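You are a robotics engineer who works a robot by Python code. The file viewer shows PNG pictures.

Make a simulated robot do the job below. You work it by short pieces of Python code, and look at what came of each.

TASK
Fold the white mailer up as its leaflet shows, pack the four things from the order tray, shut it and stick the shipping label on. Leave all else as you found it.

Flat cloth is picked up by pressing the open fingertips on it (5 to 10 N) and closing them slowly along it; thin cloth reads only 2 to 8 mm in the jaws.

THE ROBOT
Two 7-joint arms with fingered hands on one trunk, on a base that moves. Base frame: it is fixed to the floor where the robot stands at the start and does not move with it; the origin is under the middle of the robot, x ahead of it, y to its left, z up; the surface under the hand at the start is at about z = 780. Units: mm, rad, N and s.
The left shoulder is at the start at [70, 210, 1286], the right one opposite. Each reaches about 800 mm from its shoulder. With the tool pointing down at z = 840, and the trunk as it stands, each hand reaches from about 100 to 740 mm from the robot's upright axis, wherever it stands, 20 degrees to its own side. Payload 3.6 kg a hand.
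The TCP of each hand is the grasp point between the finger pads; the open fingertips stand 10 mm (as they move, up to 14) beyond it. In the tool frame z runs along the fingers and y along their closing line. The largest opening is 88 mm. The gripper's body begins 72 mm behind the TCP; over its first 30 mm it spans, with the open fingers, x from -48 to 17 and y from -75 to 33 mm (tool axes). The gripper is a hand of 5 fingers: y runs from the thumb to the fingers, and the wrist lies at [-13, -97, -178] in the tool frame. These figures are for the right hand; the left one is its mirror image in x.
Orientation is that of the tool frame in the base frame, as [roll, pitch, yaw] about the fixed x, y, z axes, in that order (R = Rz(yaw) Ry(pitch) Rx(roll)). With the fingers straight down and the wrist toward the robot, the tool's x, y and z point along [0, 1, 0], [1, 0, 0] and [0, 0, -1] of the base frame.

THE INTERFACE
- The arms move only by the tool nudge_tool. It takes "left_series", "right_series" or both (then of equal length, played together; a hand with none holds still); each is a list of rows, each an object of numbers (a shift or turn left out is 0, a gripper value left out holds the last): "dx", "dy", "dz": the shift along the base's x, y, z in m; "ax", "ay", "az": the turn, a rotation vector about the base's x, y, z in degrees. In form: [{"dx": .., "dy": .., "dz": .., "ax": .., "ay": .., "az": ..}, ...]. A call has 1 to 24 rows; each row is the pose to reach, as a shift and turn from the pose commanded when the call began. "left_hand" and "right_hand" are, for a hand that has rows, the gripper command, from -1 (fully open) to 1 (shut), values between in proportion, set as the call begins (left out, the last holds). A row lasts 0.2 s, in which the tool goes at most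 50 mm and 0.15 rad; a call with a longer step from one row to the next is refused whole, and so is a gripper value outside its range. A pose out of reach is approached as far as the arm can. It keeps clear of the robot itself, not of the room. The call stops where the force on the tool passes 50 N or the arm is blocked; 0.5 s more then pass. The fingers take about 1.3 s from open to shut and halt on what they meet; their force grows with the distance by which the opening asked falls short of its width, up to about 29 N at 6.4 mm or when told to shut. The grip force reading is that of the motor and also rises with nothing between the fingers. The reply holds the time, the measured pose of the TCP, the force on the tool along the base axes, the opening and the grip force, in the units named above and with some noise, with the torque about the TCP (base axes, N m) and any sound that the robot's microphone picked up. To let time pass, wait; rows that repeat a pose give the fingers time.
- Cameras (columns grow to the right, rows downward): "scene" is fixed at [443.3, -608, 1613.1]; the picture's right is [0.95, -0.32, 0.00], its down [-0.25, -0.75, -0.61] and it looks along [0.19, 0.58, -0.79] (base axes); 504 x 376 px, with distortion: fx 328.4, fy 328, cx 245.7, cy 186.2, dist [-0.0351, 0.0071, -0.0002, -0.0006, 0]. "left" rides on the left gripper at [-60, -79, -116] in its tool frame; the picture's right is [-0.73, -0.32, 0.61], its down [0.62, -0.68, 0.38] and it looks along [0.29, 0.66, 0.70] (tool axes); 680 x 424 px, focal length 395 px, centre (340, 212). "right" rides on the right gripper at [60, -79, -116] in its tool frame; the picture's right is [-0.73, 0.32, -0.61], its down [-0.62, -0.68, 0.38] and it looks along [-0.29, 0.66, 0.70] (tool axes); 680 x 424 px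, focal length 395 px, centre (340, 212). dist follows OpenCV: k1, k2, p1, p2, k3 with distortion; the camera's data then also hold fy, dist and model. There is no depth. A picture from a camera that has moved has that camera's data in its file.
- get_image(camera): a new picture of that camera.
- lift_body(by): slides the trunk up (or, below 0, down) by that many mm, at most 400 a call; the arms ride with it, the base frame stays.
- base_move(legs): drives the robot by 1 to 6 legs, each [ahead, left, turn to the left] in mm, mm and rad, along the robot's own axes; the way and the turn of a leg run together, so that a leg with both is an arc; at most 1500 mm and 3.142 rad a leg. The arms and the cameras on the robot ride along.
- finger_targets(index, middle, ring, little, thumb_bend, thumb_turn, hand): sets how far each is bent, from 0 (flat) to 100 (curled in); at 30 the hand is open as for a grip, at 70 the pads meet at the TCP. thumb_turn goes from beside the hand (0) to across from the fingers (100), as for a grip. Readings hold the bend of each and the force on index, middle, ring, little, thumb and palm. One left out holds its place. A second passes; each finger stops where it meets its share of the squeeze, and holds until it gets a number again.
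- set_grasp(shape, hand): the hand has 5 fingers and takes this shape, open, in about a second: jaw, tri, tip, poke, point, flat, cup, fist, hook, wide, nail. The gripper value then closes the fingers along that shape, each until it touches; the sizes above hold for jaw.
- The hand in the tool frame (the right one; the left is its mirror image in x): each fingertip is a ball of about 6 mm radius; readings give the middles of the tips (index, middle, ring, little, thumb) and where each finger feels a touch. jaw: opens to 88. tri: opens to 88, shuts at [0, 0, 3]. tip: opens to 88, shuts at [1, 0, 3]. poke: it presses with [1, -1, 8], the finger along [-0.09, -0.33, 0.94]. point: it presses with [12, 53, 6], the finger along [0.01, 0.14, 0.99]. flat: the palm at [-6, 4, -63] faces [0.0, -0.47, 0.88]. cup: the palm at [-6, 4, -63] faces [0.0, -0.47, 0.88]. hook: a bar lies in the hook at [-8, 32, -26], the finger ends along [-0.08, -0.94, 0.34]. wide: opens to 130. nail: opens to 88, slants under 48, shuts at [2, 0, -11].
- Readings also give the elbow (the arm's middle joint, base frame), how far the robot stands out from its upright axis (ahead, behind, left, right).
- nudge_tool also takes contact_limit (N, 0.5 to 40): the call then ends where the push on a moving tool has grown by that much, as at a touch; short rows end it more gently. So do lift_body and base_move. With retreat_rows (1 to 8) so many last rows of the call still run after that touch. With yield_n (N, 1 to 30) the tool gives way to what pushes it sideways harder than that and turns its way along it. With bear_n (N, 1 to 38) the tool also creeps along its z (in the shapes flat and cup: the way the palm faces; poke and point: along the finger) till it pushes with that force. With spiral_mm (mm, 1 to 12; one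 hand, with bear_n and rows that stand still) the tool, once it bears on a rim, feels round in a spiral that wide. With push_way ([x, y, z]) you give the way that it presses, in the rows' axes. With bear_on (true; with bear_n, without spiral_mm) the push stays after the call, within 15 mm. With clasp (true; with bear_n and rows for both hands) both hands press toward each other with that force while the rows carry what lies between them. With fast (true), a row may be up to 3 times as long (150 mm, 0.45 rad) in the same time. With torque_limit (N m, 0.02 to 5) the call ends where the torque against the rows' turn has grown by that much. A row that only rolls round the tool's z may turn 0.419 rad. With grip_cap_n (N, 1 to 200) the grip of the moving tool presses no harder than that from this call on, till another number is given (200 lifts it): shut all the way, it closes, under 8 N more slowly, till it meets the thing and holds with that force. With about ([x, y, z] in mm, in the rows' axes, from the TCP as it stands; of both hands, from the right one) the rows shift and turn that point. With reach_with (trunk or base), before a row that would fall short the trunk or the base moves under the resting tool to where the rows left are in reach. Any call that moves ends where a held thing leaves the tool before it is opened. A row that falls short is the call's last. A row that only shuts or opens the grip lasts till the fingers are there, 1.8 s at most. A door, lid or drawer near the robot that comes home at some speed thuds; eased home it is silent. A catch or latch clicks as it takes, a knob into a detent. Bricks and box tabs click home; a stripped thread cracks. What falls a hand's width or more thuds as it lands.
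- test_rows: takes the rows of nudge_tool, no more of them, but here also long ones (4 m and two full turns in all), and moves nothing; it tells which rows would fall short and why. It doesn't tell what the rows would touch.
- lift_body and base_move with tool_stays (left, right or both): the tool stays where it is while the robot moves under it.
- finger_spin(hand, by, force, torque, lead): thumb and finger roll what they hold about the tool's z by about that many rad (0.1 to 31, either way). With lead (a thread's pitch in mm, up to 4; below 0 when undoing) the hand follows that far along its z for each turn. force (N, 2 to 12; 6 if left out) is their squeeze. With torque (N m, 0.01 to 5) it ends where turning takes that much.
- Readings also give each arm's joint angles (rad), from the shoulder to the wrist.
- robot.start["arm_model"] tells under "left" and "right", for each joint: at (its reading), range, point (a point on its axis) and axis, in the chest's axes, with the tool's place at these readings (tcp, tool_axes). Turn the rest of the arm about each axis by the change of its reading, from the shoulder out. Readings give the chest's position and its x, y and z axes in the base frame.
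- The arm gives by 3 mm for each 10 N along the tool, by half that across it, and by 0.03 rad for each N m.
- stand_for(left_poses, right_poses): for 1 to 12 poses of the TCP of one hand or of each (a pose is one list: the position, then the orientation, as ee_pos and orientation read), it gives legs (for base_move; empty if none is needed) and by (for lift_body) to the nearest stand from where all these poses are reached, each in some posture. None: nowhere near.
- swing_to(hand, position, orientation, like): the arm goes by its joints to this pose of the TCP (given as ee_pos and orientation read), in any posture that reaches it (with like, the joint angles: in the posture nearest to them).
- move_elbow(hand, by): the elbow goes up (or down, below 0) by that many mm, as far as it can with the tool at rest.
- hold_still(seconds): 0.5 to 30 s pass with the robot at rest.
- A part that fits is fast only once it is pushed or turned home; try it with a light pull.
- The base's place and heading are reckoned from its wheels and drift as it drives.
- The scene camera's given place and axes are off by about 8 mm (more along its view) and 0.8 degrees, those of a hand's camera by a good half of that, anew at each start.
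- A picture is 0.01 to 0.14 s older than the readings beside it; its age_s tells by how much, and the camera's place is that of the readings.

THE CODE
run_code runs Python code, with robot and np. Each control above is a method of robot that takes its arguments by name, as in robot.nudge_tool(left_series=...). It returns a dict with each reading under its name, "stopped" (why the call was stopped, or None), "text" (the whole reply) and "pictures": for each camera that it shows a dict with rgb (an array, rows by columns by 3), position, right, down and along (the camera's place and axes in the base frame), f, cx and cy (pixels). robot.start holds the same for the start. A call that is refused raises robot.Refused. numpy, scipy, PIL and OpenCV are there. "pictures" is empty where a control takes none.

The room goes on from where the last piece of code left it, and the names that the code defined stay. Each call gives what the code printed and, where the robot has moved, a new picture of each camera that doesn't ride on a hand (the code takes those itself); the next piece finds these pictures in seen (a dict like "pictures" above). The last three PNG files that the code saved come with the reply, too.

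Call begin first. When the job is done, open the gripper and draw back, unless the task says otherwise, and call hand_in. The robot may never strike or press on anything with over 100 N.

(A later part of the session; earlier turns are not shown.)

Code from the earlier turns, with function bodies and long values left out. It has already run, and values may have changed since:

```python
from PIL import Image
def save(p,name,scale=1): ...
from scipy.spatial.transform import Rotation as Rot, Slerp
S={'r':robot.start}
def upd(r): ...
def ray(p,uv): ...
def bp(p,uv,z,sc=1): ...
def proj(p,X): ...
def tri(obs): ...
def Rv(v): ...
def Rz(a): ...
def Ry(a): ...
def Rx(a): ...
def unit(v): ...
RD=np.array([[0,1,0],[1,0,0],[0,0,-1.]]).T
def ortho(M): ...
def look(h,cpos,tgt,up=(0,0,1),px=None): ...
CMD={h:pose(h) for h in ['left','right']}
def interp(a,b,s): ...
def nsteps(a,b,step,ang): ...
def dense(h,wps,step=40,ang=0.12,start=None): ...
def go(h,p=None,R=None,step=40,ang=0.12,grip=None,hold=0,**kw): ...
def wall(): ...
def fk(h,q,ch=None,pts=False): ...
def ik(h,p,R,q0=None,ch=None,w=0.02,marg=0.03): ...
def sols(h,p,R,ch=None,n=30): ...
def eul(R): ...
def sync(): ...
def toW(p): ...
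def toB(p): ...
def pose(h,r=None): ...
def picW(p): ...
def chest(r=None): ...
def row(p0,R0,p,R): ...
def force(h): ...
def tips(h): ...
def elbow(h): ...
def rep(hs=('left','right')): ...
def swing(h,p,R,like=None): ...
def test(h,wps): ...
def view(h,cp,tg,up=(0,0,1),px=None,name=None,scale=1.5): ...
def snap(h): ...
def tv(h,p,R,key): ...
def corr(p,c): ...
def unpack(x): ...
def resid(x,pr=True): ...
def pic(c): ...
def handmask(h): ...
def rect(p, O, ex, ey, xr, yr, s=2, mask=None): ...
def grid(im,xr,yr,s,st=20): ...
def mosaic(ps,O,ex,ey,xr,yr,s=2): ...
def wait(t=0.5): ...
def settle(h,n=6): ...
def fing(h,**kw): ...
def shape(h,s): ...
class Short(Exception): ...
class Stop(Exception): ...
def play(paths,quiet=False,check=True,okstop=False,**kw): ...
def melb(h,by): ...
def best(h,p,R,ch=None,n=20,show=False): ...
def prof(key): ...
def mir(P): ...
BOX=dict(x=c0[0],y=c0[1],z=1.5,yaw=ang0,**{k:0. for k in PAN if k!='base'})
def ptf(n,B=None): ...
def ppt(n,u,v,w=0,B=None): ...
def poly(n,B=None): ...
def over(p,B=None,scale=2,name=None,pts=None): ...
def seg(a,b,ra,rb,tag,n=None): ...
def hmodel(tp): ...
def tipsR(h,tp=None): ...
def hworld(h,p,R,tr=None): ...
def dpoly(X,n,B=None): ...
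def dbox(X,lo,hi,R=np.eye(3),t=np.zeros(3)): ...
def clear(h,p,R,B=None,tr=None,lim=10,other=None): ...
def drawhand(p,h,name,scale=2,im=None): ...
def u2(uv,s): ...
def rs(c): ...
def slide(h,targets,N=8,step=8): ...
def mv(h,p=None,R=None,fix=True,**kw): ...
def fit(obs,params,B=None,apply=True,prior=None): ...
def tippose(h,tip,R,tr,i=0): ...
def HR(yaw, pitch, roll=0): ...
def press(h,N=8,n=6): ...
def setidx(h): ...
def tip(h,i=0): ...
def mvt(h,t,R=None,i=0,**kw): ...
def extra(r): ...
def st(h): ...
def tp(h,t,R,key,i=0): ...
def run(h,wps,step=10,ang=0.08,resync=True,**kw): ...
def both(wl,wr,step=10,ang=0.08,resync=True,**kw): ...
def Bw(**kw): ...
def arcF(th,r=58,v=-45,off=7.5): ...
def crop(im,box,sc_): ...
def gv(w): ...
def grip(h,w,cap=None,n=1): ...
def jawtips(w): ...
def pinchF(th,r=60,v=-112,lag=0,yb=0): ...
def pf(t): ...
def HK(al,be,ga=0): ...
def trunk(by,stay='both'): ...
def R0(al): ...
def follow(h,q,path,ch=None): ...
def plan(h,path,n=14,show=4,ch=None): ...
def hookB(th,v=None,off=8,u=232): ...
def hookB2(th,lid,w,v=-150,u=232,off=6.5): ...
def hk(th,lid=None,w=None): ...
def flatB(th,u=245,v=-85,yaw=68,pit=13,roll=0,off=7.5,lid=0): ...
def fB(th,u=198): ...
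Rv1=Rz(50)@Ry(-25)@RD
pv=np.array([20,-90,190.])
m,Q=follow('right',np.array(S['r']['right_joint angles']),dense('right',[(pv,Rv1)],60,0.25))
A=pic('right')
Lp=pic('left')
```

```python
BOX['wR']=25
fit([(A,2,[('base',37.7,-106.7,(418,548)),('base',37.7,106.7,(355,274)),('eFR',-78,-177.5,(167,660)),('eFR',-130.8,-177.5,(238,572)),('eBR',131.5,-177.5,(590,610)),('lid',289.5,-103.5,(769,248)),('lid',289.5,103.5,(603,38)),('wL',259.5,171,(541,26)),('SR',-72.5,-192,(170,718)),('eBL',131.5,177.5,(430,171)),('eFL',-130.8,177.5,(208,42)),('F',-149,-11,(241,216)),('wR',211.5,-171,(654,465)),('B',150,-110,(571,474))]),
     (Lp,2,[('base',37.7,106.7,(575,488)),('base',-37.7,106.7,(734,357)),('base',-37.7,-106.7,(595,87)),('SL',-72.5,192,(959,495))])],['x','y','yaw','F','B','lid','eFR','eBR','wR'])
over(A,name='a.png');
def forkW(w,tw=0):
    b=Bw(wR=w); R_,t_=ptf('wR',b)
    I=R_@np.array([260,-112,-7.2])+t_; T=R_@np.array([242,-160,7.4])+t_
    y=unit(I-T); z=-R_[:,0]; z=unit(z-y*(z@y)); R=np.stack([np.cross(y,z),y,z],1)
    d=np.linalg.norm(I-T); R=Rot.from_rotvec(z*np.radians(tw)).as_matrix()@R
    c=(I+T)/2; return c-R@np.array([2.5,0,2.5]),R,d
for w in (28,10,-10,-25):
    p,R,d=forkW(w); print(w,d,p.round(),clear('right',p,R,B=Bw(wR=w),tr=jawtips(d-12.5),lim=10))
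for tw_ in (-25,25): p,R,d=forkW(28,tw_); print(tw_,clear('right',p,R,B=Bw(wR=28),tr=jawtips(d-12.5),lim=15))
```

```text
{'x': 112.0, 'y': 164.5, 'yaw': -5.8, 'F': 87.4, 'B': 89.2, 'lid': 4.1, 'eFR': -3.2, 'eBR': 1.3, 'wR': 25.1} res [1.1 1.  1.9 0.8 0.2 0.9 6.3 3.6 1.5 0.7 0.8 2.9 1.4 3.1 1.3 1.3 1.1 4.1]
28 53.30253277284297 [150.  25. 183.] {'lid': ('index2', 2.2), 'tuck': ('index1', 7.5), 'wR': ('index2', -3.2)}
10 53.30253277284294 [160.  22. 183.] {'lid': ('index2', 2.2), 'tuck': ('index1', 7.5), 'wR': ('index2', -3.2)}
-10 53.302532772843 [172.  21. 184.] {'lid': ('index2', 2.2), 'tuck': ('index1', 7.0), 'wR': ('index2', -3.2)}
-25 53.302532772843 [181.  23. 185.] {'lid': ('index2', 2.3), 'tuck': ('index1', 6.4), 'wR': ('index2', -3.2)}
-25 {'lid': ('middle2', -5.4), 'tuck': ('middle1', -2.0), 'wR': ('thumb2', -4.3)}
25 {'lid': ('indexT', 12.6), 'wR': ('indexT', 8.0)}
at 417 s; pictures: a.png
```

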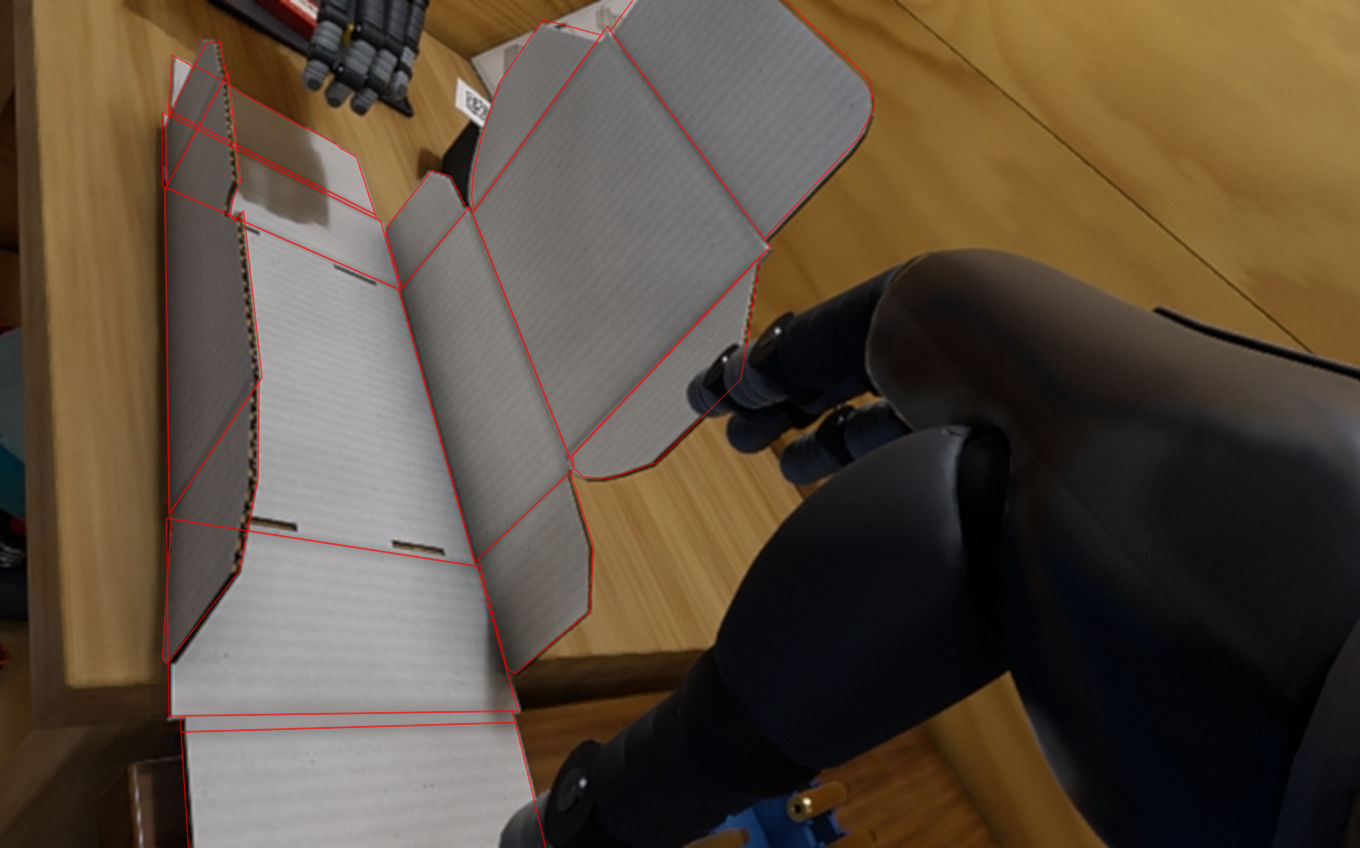

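```python
def hold(u=-8,v=-5,N=14,yaw=-88,via=None):
    R=Rz(BOX['yaw']+yaw)@RD@Rx(-0.8); p=ppt('base',u,v); p[2]=6
    way=(via or [])+[(p+[0,0,18],R)]
    CMD['left']=pose('left')
    bad=[c for c in (clear('left',*w,lim=3) for w in dense('left',way,15)) if c]
    if bad: print('HOLD path hits',bad); raise Stop('hold')
    run('left',way,step=30,ang=0.12); mv('left',p,R); press('left',N,n=8)
hold()
grip('right',41)
p,R,d=forkW(25,22); pre=(p-R[:,2]*55,R)
pathW=[pre,(p,R),forkW(25)[:2],forkW(0)[:2],forkW(-25)[:2]]
print([clear('right',*w,lim=20) for w in dense('right',[pre],50,0.4)])
m,Q=follow('right',np.array(S['r']['right_joint angles']),dense('right',pathW,60,0.25)); print(m,np.round(Q[-1],2))
test('right',pathW)
```

```text
left: pos [103.6 165.   21.6] err [ 0.1  4.6 -2.4] 0.1deg F [-0.7  0.7 -0.4] w 129.7 ff [0.0, 0.0, 0.0, 0.0, 0.1, 0.0] elb [  9. 470. 374.]
left: pos [103.7 158.9   6.7] err [ 0.2 -1.5  0.7] 0.1deg F [ 0.2 -1.1 -0.6] w 129.7 ff [0.0, 0.1, 0.0, 0.0, 0.0, 0.1] elb [  7. 463. 362.]
left: pos [103.7 160.3  -5.4] err [0. 0. 0.] 0.0deg F [-1.3  3.1 15.5] w 129.7 ff [0.0, 8.3, 0.1, 0.0, 7.3, 0.0] elb [  3. 463. 352.]
   grip right 40.6 0.1 [0.0, 0.1, 0.0, 0.0, 0.0, 0.0] F [-0.2 -0.3 -0.3] 
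[{}, {}, {}, {}]
0.030000005813787478 [ 0.6  0.5 -0.5  1.5  1.6 -1.4 -1.2]
every row is in reach
at 426 s; pictures: scene
```

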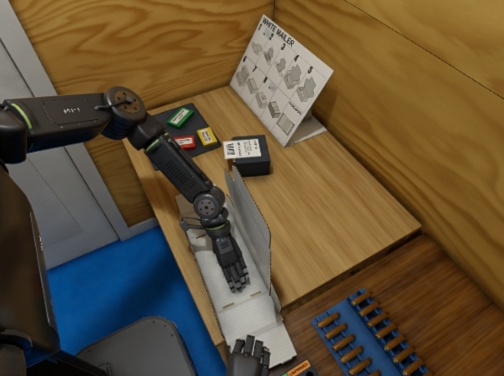

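```python
mv('right',*pre); A0=pic('right')
mv('right',p,R,step=10); st('right')
A=pic('right'); over(A0,name='a.png'); over(A,name='b.png'); print(S['r']['right_joint angles'])
```

```text
right: pos [135.5  12.5 232.4] err [ 1.1  0.6 -1.2] 0.3deg F [-0.  -0.1 -0.4] w 40.7 ff [0.1, 0.0, 0.0, 0.1, 0.1, 0.1] elb [-206. -208.  206.]
right: pos [149.   25.7 183.3] err [-2.   1.6  0.7] 0.3deg F [ 0.8  0.8 -0.5] w 40.7 ff [0.0, 0.1, 0.0, 0.0, 0.0, 0.1] elb [-217. -196.  199.]
   tips [171.6  39.4 189.9] ff [0.0, 0.1, 0.0, 0.0, 0.0, 0.1] touch None mean 
[0.021, 0.4, -0.374, 2.231, 0.278, -1.049, 0.274]
at 430 s; pictures: scene, a.png, b.png
```

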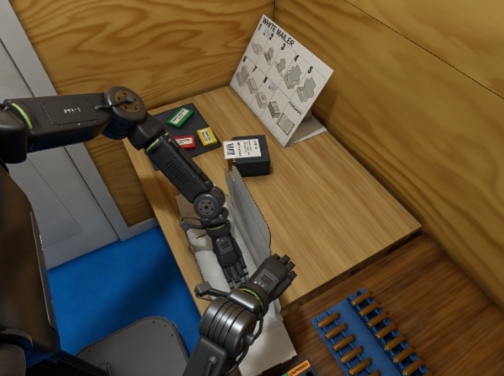

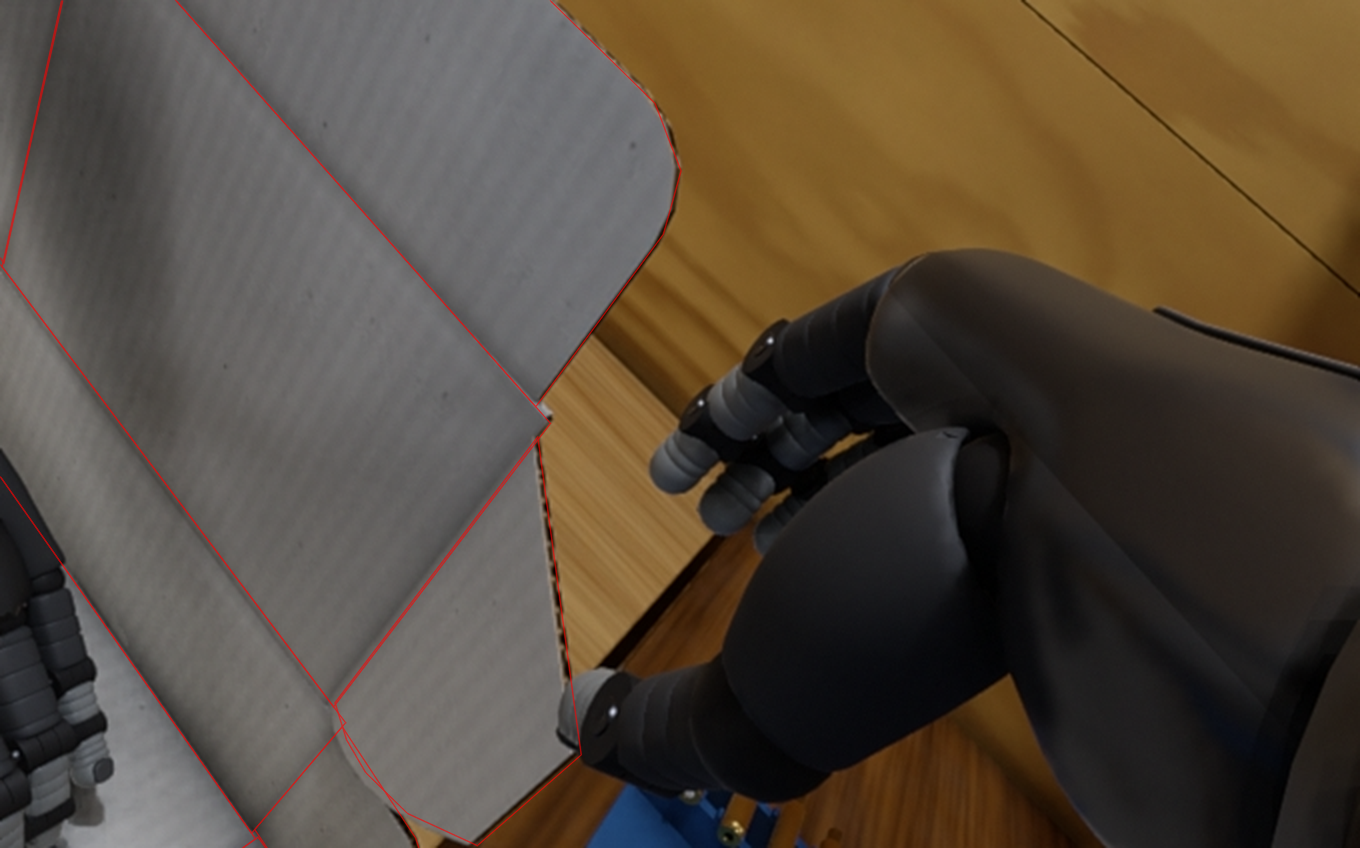

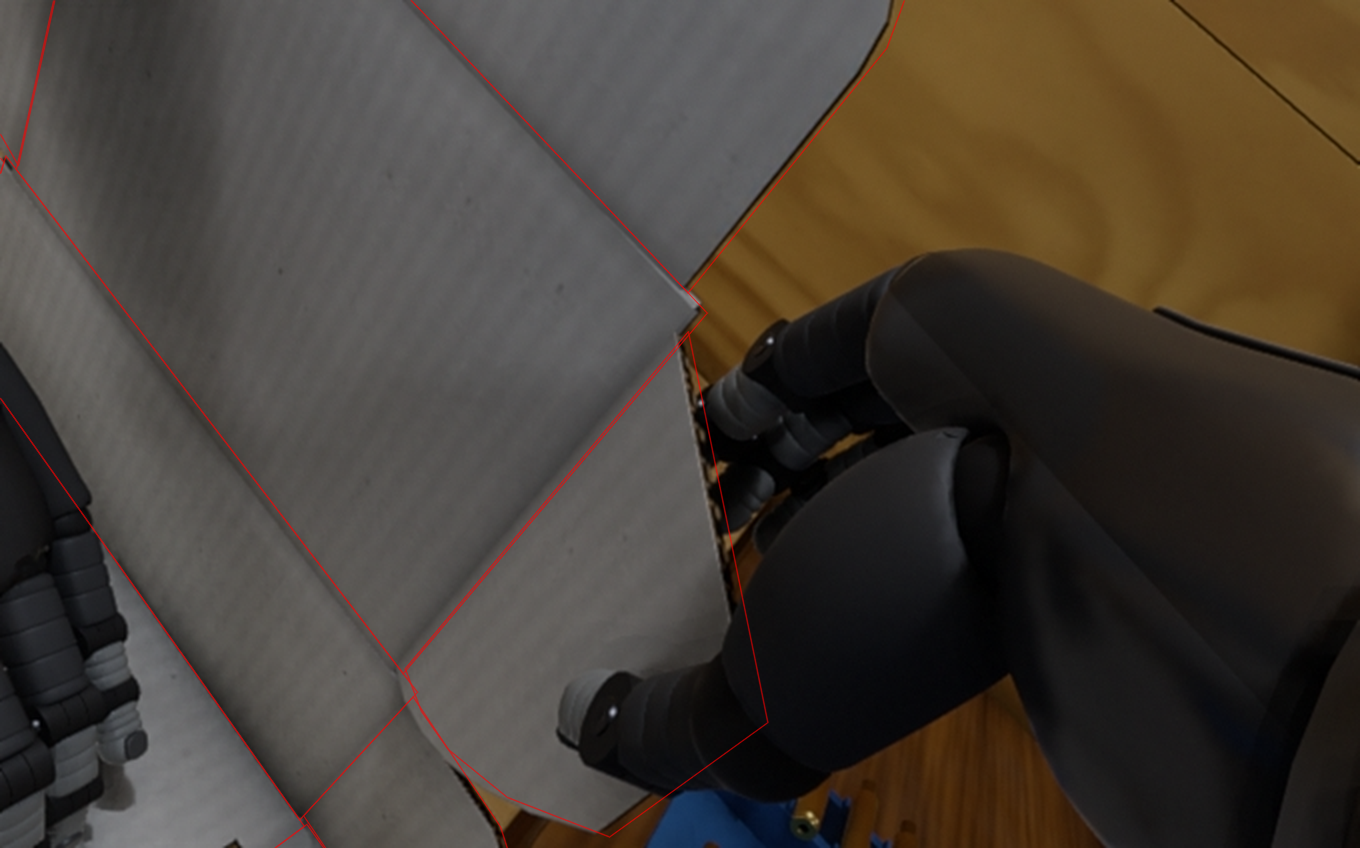

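```python
def fw(w,tw=0,back=4):
    p,R,d=forkW(w,tw); return p+Rz(BOX['yaw'])@[back,0,0],R
run('right',[fw(25,10,2),fw(25,0),fw(10),fw(-5),fw(-18)],step=6); wait(1); st('right')
A0=pic('right'); over(A0,Bw(wR=-18),name='a.png')
wait(2)
run('right',[fw(-8,0),fw(-3,25)],step=6); st('right')
p,R=pose('right'); mv('right',p-R[:,2]*55,step=15,fix=False); wait(1)
A=pic('right'); over(A,Bw(wR=0),name='b.png');
```

```text
right: pos [181.4  21.  183.3] err [ 0.4 -0.6 -1.1] 0.7deg F [-1.1  2.4 -0.4] w 40.5 ff [2.3, 0.1, 0.0, 0.0, 1.9, 0.0] elb [ -86. -258.  283.]
   tips [178.5  46.5 189.5] ff [1.8, 0.1, 0.0, 0.0, 1.5, 0.1] touch [[11.7, 32.6, -16.2], None, None, None, [-4.8, -24.8, 3.6]] mean [-0.1  2.2 -1.1]
right: pos [171.6  19.  181.3] err [ 0.1 -0.4 -2.2] 0.3deg F [-0.2 -0.2  0.2] w 41.3 ff [0.0, 0.0, 0.1, 0.0, 0.1, 0.0] elb [-147. -275.  264.]
   tips [186.3  40.9 188.2] ff [0.0, 0.0, 0.1, 0.0, 0.1, 0.0] touch None mean 
right: pos [164.5   1.4 235.2] err [ 2.1 -0.5  2.4] 0.1deg F [-0.1  0.7 -0.2] w 41.3 ff [0.1, 0.0, 0.1, 0.0, 0.0, 0.0] elb [-145. -299.  285.]
at 442 s; pictures: scene, a.png, b.png
```

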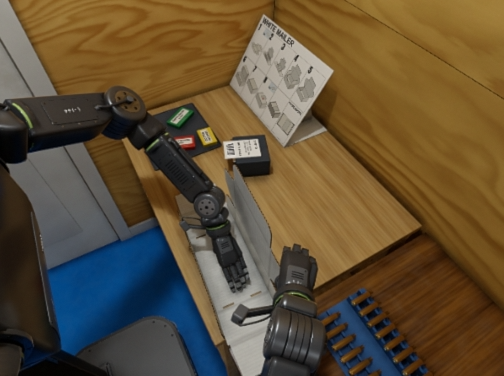

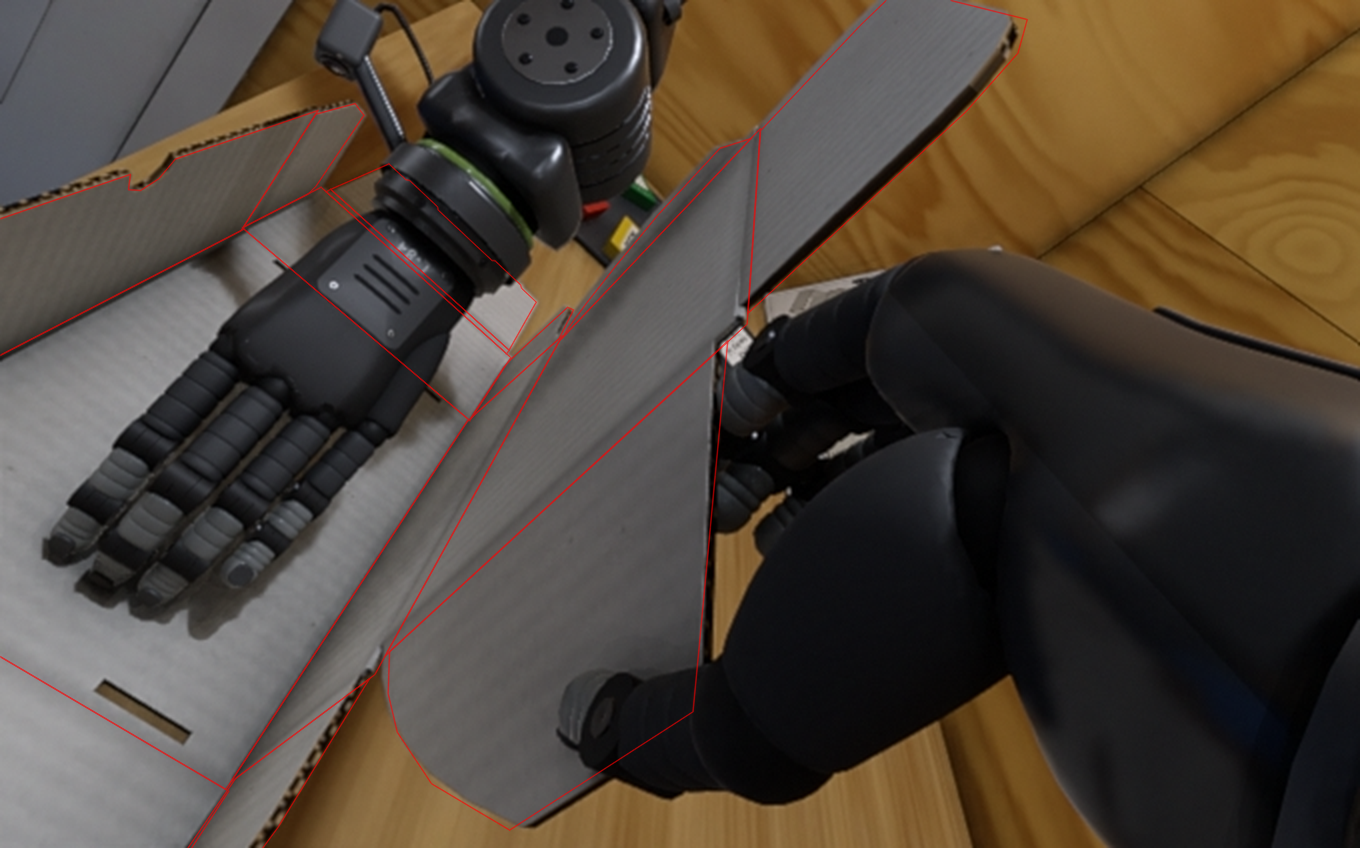

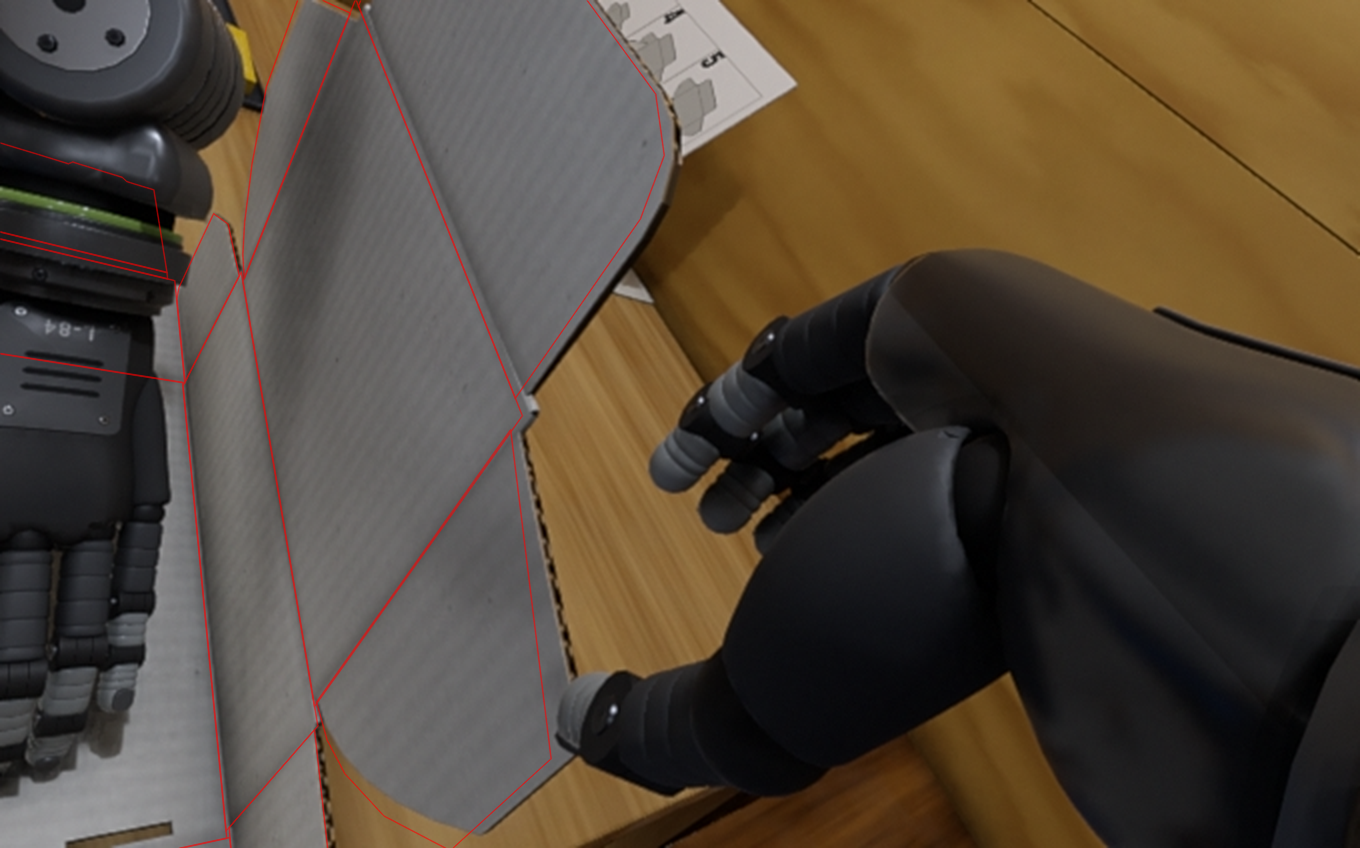

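```python
fit([(A,2,[('lid',289.5,-103.5,(538,412)),('lid',289.5,103.5,(366,6)),('wR',211.5,-171,(486,831)),('B',150,-110,(319,728))])],['lid','wR','B'])
mv('right',pose('right')[0]+[-60,-60,-20],fix=False)
shape('right','point')
mv('left',pose('left')[0]+[0,0,25],fix=False); hold(v=35)
def earpose(side,fb,phi,r=50,zc=20,off=7.2):
    g=1 if side=='L' else -1; h='left' if side=='L' else 'right'; n='e'+fb+side
    b=Bw(**{n:phi}); u=(71.5+zc)*(1 if fb=='B' else -1)
    t=ppt(n,u,g*(110+r),-off,b)
    psi=np.interp(phi,[0,90,130],[20,80,105] if fb=='F' else [100,85,70]); pit=22 if fb=='F' else np.interp(phi,[0,90],[30,22])
    roll=0 if fb=='F' else np.interp(phi,[0,70],[12,0])
    R=Rz(BOX['yaw'])@Ry(roll)@Rz(-g*psi)@Ry(-pit)@RD
    return h,tp(h,t,R,'point'),b
oth=hworld('left',*pose('left'))
for fb in 'FB':
    for phi in (-15,0,30,60,90,110,128):
        h,w,b=earpose('R',fb,phi)
        if phi<0: b=Bw()
        if fb=='B': b['eFR']=90
        print(fb,phi,clear(h,*w,B=b,lim=8,other=oth))
    o=plan('right',[earpose('R',fb,t)[1] for t in (-15,20,55,90,128)],n=6,show=2)
```

```text
{'lid': 2.7, 'wR': -6.9, 'B': 89.0} res [2.8 1.  3.1 1.4]
right: pos [104.3 -56.5 212.8] err [-0.3  2.1 -2.3] 0.3deg F [-0.6 -0.3  0. ] w 41.3 ff [0.1, 0.0, 0.1, 0.0, 0.0, 0.1] elb [-221. -354.  333.]
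left: pos [103.4 159.1  15. ] err [-1.3  0.1 -5.9] 0.5deg F [-0.5 -0.3  0. ] w 129.0 ff [0.0, 0.0, 0.0, 0.1, 0.0, 0.0] elb [  8. 467. 367.]
left: pos [107.1 201.8  24.4] err [-0.5  1.6  0.4] 0.2deg F [-0.1 -0.3  0.2] w 129.6 ff [0.1, 0.1, 0.1, 0.0, 0.1, 0.0] elb [-11. 497. 371.]
left: pos [108.2 200.5   6.6] err [0.6 0.3 0.6] 0.5deg F [-0.2 -0.4  0.5] w 129.6 ff [0.1, 0.0, 0.0, 0.0, 0.1, 0.0] elb [ -8. 490. 362.]
left: pos [109.3 200.8  -4.9] err [0. 0. 0.] 0.0deg F [-2.   4.3 15.5] w 130.2 ff [0.0, 9.5, 0.0, 0.0, 6.6, 0.0] elb [-12. 486. 350.]
F -15 {}
F 0 {'eFR': ('indexT', 0.3)}
F 30 {'eFR': ('indexT', 0.2)}
F 60 {'eFR': ('indexT', 0.2)}
F 90 {'eFR': ('indexT', 0.1)}
F 110 {'eFR': ('indexT', 0.1)}
F 128 {'eFR': ('indexT', 0.0)}
0.48 [-0.2, 0.8, -1.1, 2.0, 2.1, 0.9, -1.5] [0.6, 0.6, -1.2, 1.3, 2.2, -0.9, -1.8] [-283. -298.  264.]
0.48 [-0.1, 0.9, -1.2, 2.0, -1.0, -0.9, 1.7] [0.6, 0.6, -1.2, 1.3, -1.0, 0.9, 1.4] [-268. -302.  267.]
B -15 {}
B 0 {'eBR': ('indexT', -0.0)}
B 30 {'eBR': ('indexT', -0.0)}
B 60 {'eBR': ('indexT', 0.0)}
B 90 {'eBR': ('indexT', 0.1)}
B 110 {'eBR': ('indexT', 0.2)}
B 128 {'eBR': ('indexT', 0.3)}
at 451 s; pictures: scene
```

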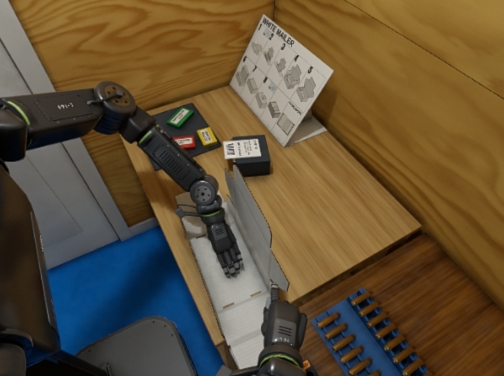

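```python
def safe(h,way,lim=4,step=35,ang=0.12,B=None,fix=True,**kw):
    CMD[h]=pose(h); o='left' if h=='right' else 'right'; oth=hworld(o,*pose(o))
    way=[(np.array(p,float),R) for p,R in way]
    bad=[(i,c) for i,c in enumerate(clear(h,*w,lim=lim,B=B,other=oth) for w in dense(h,way,12,0.12)) if c and not (list(c)==['other'] and c['other'][1]>8)]
    if bad: print('PATH hits',bad[:6]); raise Stop('path')
    r=play({h:dense(h,way,step,ang)},**kw)
    if fix: mv(h,*way[-1])
    else: rep([h])
h,w,b=earpose('R','F',-22)
safe(h,[(w[0]+[-20,-10,110],w[1]),w]); print(S['r']['right_joint angles'])
run(h,[earpose('R','F',t)[1] for t in range(-10,91,10)],step=8,ang=0.1); st(h)
A=pic('right'); over(A,Bw(eFR=90),name='a.png')
run(h,[earpose('R','F',t)[1] for t in (100,110,118,125)],step=8,ang=0.1,resync=False); wait(2); st(h)
A=pic('right'); over(A,Bw(eFR=125),name='b.png')
run(h,[earpose('R','F',t)[1] for t in (115,100,85,70,60)],step=10,ang=0.1,resync=False); wait(1)
BOX['eFR']=88; A=pic('right'); over(A,name='c.png');
```

```text
Traceback (most recent call last):
  File "code89", line 11, in <module>
    safe(h,[(w[0]+[-20,-10,110],w[1]),w]); print(S['r']['right_joint angles'])
    ~~~~^^^^^^^^^^^^^^^^^^^^^^^^^^^^^^^^^
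  File "code89", line 7, in safe
    r=play({h:dense(h,way,step,ang)},**kw)
  File "code23", line 15, in play
    if 'fall short' in t: raise Short(t.split('\nleft fingertips')[0].split('\nright fingertips')[0])
                          ^^^^^^^^^^^^^^^^^^^^^^^^^^^^^^^^^^^^^^^^^^^^^^^^^^^^^^^^^^^^^^^^^^^^^^^^^^^
Short: right hand would fall short: row 4, 5, 6 (row 4: joint 4 at its end (1 is at the shoulder); short by 31.0 mm and 0.087 rad; another posture of the arm reaches the last pose; with reach_with the robot looks for a place from which the rows are in reach)
at 451 s; pictures: scene
```

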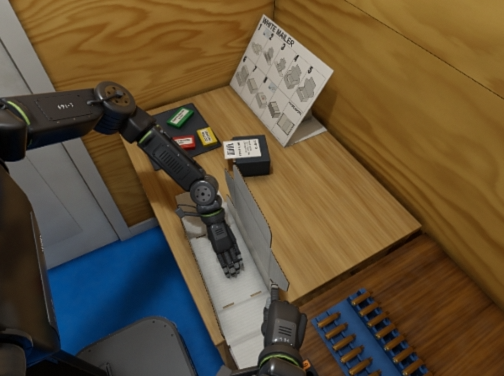

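```python
def earpose(side,fb,phi,r=50,zc=20,off=7.2):
    g=1 if side=='L' else -1; h='left' if side=='L' else 'right'; n='e'+fb+side
    b=Bw(**{n:phi}); u=(71.5+zc)*(1 if fb=='B' else -1)
    t=ppt(n,u,g*(110+r),-off,b)
    psi=np.interp(phi,[0,90,130],[45,80,100] if fb=='F' else [100,85,70]); pit=22 if fb=='F' else np.interp(phi,[0,90],[30,22])
    roll=0 if fb=='F' else np.interp(phi,[0,70],[12,0])
    R=Rz(BOX['yaw'])@Ry(roll)@Rz(-g*psi)@Ry(-pit)@RD
    return h,tp(h,t,R,'point'),b
h,w,b=earpose('R','F',-22)
safe(h,[(w[0]+[10,-70,70],w[1]),(w[0]+[-5,-20,5],w[1]),w]); print(S['r']['right_joint angles'])
run(h,[earpose('R','F',t)[1] for t in range(-10,91,10)],step=8,ang=0.1); st(h)
A=pic('right'); over(A,Bw(eFR=90),name='a.png')
run(h,[earpose('R','F',t)[1] for t in (100,110,118,125)],step=8,ang=0.1,resync=False); wait(2); st(h)
A=pic('right'); over(A,Bw(eFR=125),name='b.png')
run(h,[earpose('R','F',t)[1] for t in (115,100,85,70,60)],step=10,ang=0.1,resync=False); wait(1)
BOX['eFR']=88; A=pic('right'); over(A,name='c.png');
```

```text
right: pos [-32.3 -19.5   1.1] err [0. 0. 0.] 0.0deg F [ 0.5  0.  -0.4] w 0.0 ff [0.0, 0.0, 0.0, 0.1, 0.0, 0.0] elb [-366. -272.  266.]
[-0.581, 0.686, -0.41, 2.002, 0.641, -0.162, -0.374]
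right: pos [78.2 -2.8  2.9] err [ 2.6 -2.4 -1.8] 0.2deg F [-0.1 -1.   0.2] w 0.0 ff [0.8, 0.0, 0.0, 0.1, 0.1, 0.0] elb [ -51. -296.  372.]
   tips [79.8 49.4 24. ] ff [0.8, 0.0, 0.0, 0.1, 0.1, 0.0] touch [[16.3, 58.7, 2.5], None, None, None, None] mean 
right: pos [88.9 29.5  3.3] err [-0.2 -2.1 -1.2] 0.3deg F [ 0.2 -0.2  0. ] w 80.4 ff [1.1, 0.1, 0.1, 0.0, 0.0, 0.0] elb [  -5. -246.  378.]
   tips [75.5 77.9 22.4] ff [0.8, 0.0, 0.0, 0.1, 0.1, 0.1] touch [[15.2, 57.3, 4.1], None, None, None, None] mean [ 0.6 -1.   0.3]
right: pos [ 53.5 -21.1   3.7] err [ 0.8  0.7 -0.6] 0.4deg F [0.4 0.  0. ] w 0.1 ff [0.0, 0.0, 0.0, 0.0, 0.0, 0.1] elb [-133. -335.  336.]
at 466 s; pictures: scene, a.png, b.png, c.png
```

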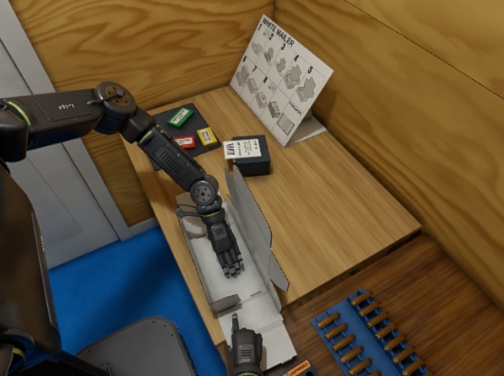

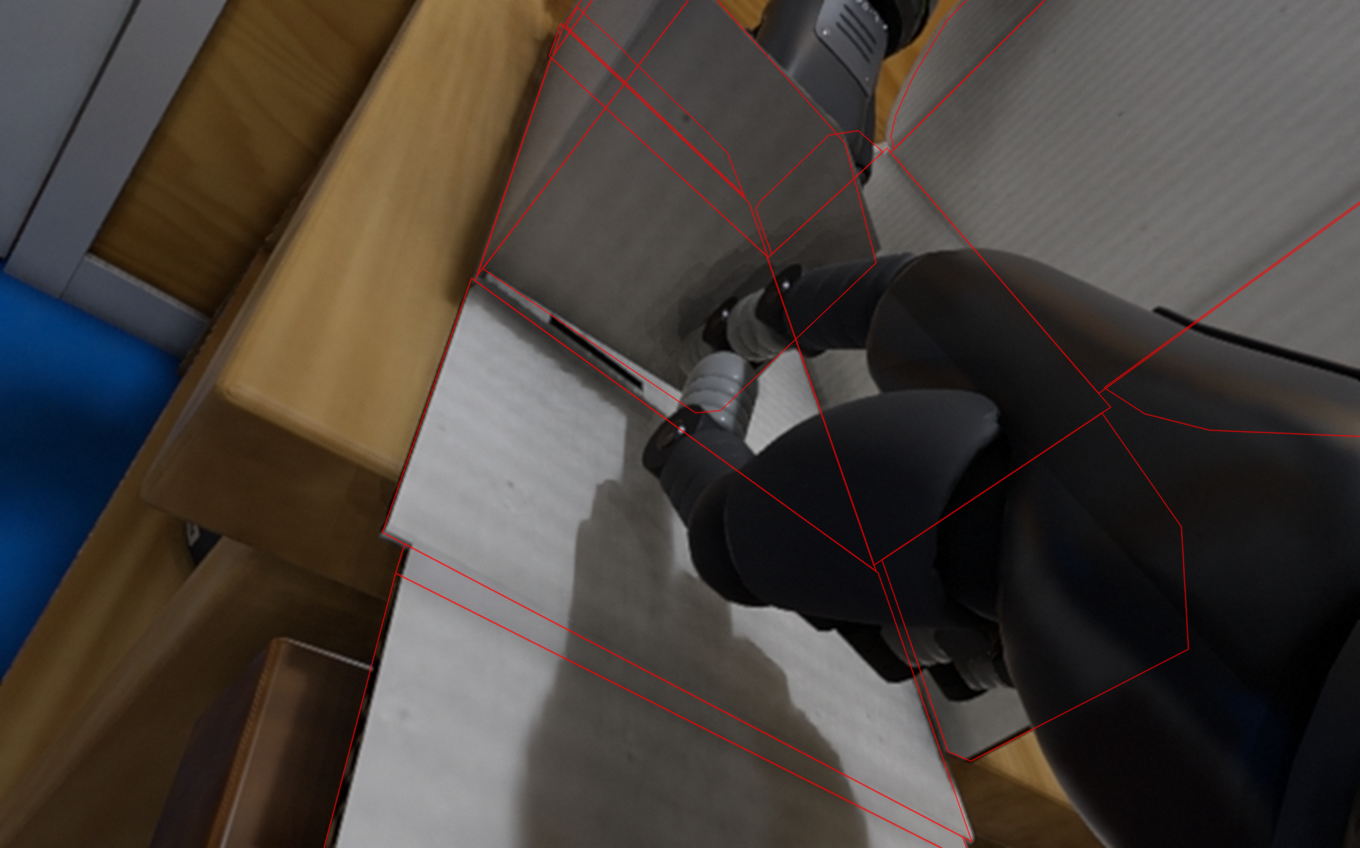

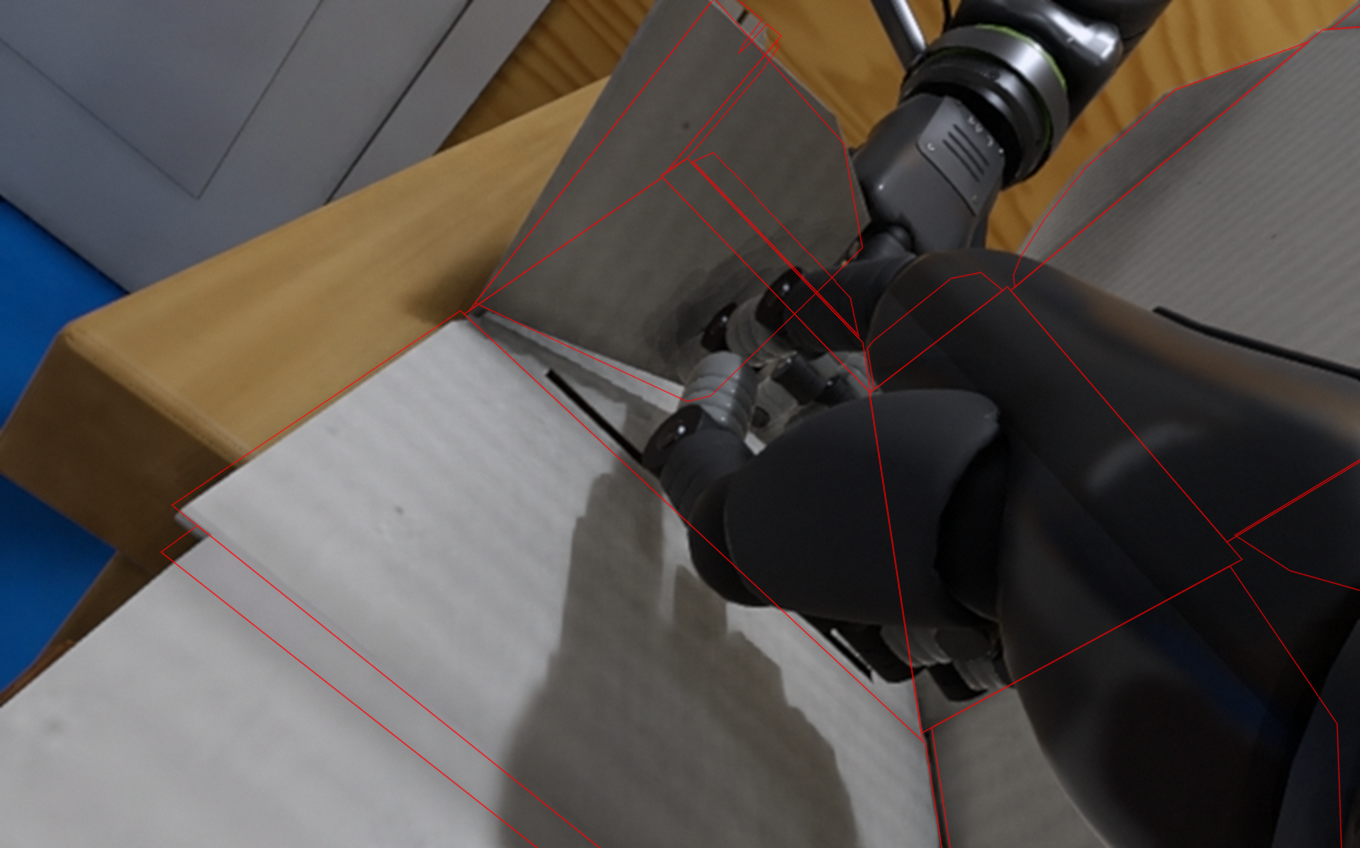

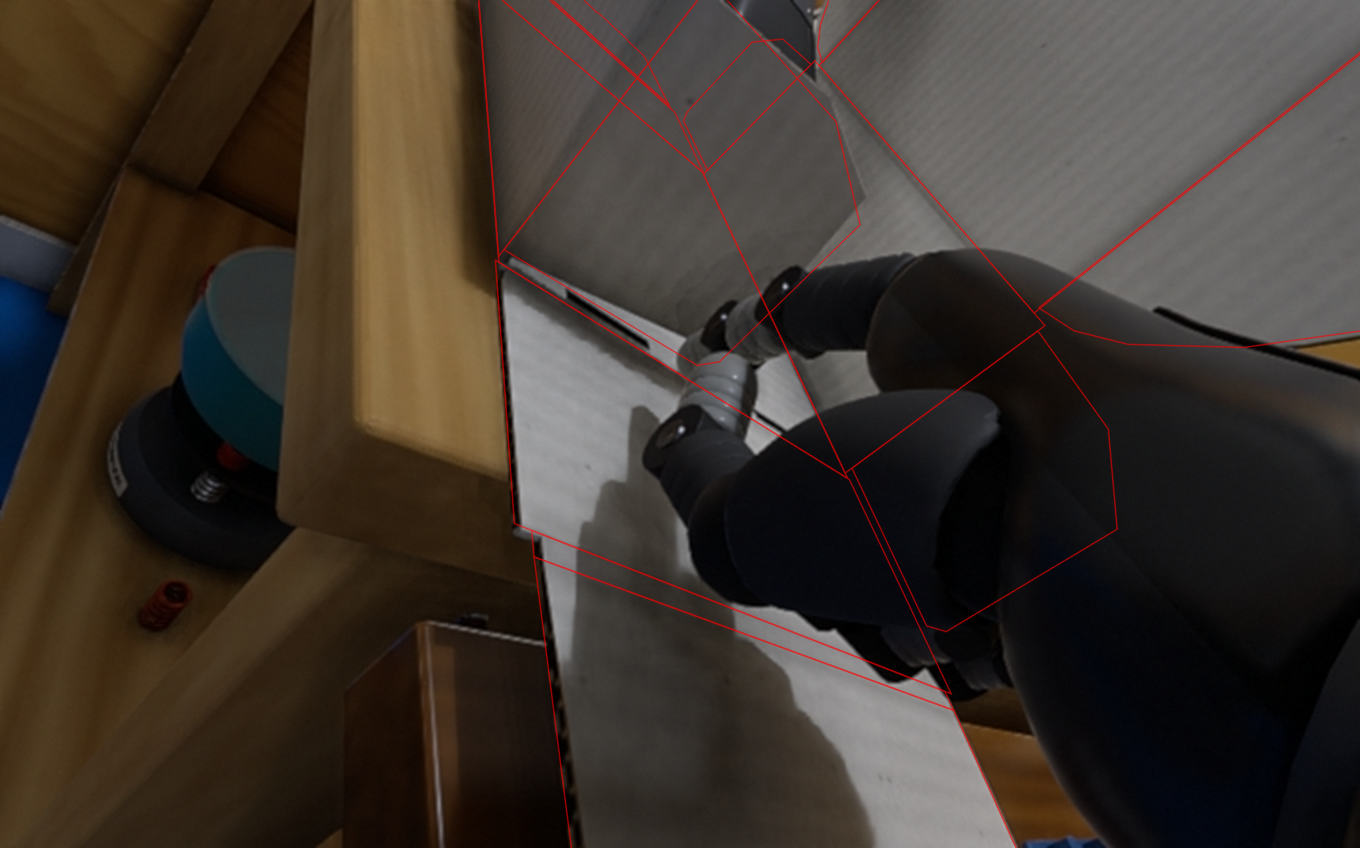

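```python
Rt=Rz(70)@Ry(10)@RD
safe('right',[(pose('right')[0]+[0,-30,60],pose('right')[1]),([90,-30,130],Rt)])
A=pic('right'); over(A,name='a.png')
ch=chest()
pathE=[earpose('R','B',t)[1] for t in (-18,0,20,55,90,128)]
for dz in (-60,-100,-140): print(dz); o=plan('right',pathE,n=8,show=2,ch=(ch[0]+[0,0,dz],ch[1]))
print(S['r']['right_joint angles'])
```

```text
right: pos [ 89.4 -29.7 130.1] err [0. 0. 0.] 0.0deg F [-0.2 -0.4 -0.2] w 0.1 ff [0.0, 0.0, 0.0, 0.1, 0.0, 0.1] elb [ -10. -281.  534.]
-60
-100
-140
0.14 [1.3, 0.6, -2.0, 0.8, 0.0, 1.3, 1.2] [1.4, 1.0, -2.1, 2.0, -0.1, 0.0, 1.2] [   5. -235.  253.]
0.13 [1.3, 0.5, -2.2, 0.8, 0.2, 1.3, 1.1] [1.4, 1.0, -2.1, 2.0, 0.1, 0.0, 1.1] [  12. -229.  263.]
[1.855, 0.724, -2.534, 2.032, 1.365, -0.316, 0.068]
at 469 s; pictures: scene, a.png
```

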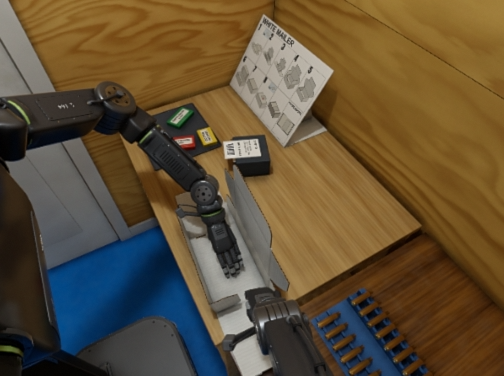

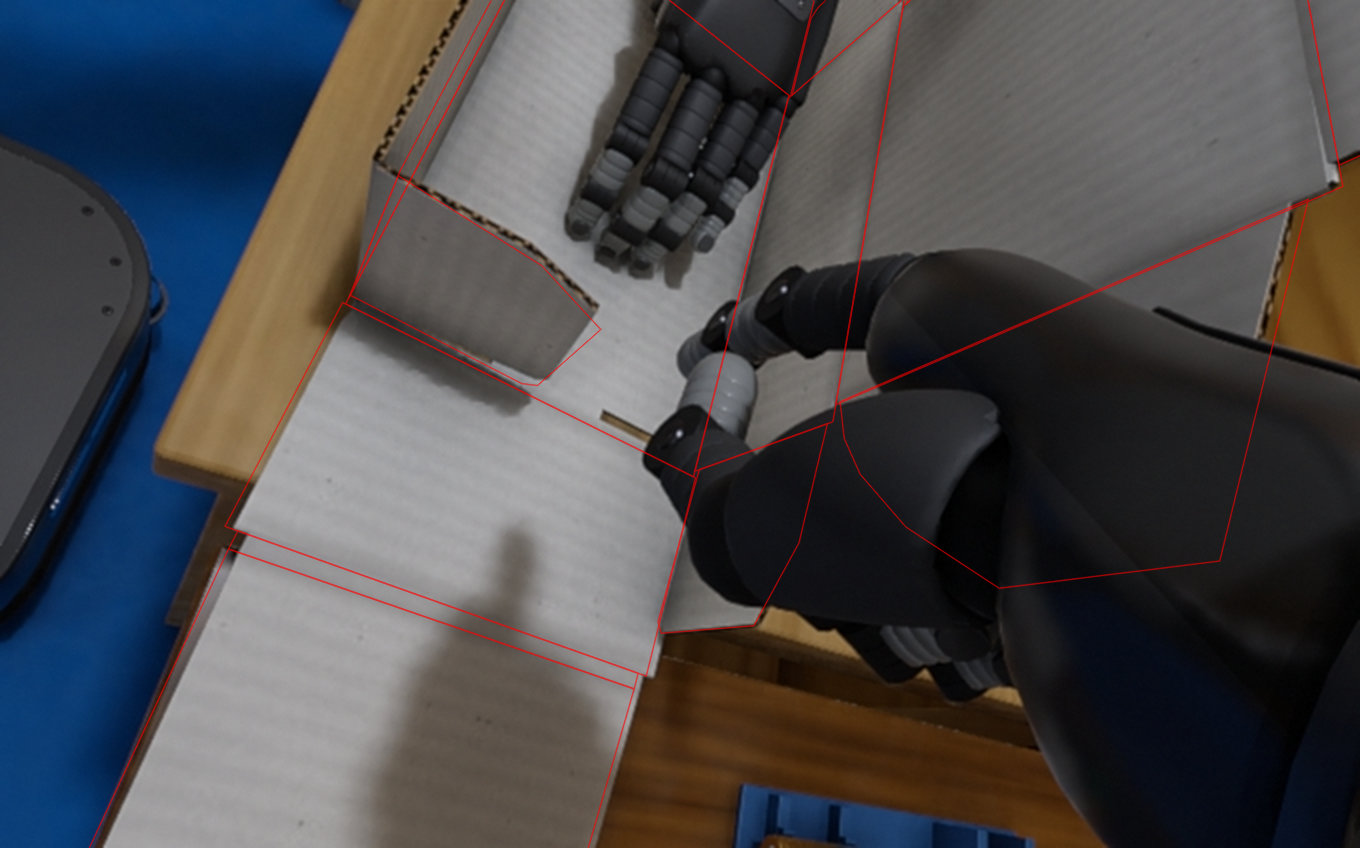

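```python
fit([(A,2,[('F',-149,-110,(376,158)),('eFR',-130.8,-177.5,(598,305)),('eFR',-78,-177.5,(546,378)),('SR',-72.5,-192,(234,529)),('SR',72.5,-192,(653,677)),('lid',289.5,-103.5,(1338,183))])],['F','eFR','x','y','lid'],apply=False)
fit([(A,2,[('F',-149,-110,(376,158)),('eFR',-130.8,-177.5,(598,305)),('eFR',-78,-177.5,(546,378))])],['F','eFR'])
wait(15); A2_=pic('right')
d=np.abs(A2_['rgb'].astype(int)-A['rgb'].astype(int)).sum(2); Image.fromarray(np.clip(d*2,0,255).astype(np.uint8)).save('a.png')
```

```text
{'F': 81.0, 'eFR': 89.2, 'x': 114.4, 'y': 164.4, 'lid': 4.1} res [0.4 1.7 1.9 0.3 0.8 0.4]
{'F': 83.0, 'eFR': 90.7} res [0.  1.  3.3]
at 484 s; pictures: scene, a.png
```

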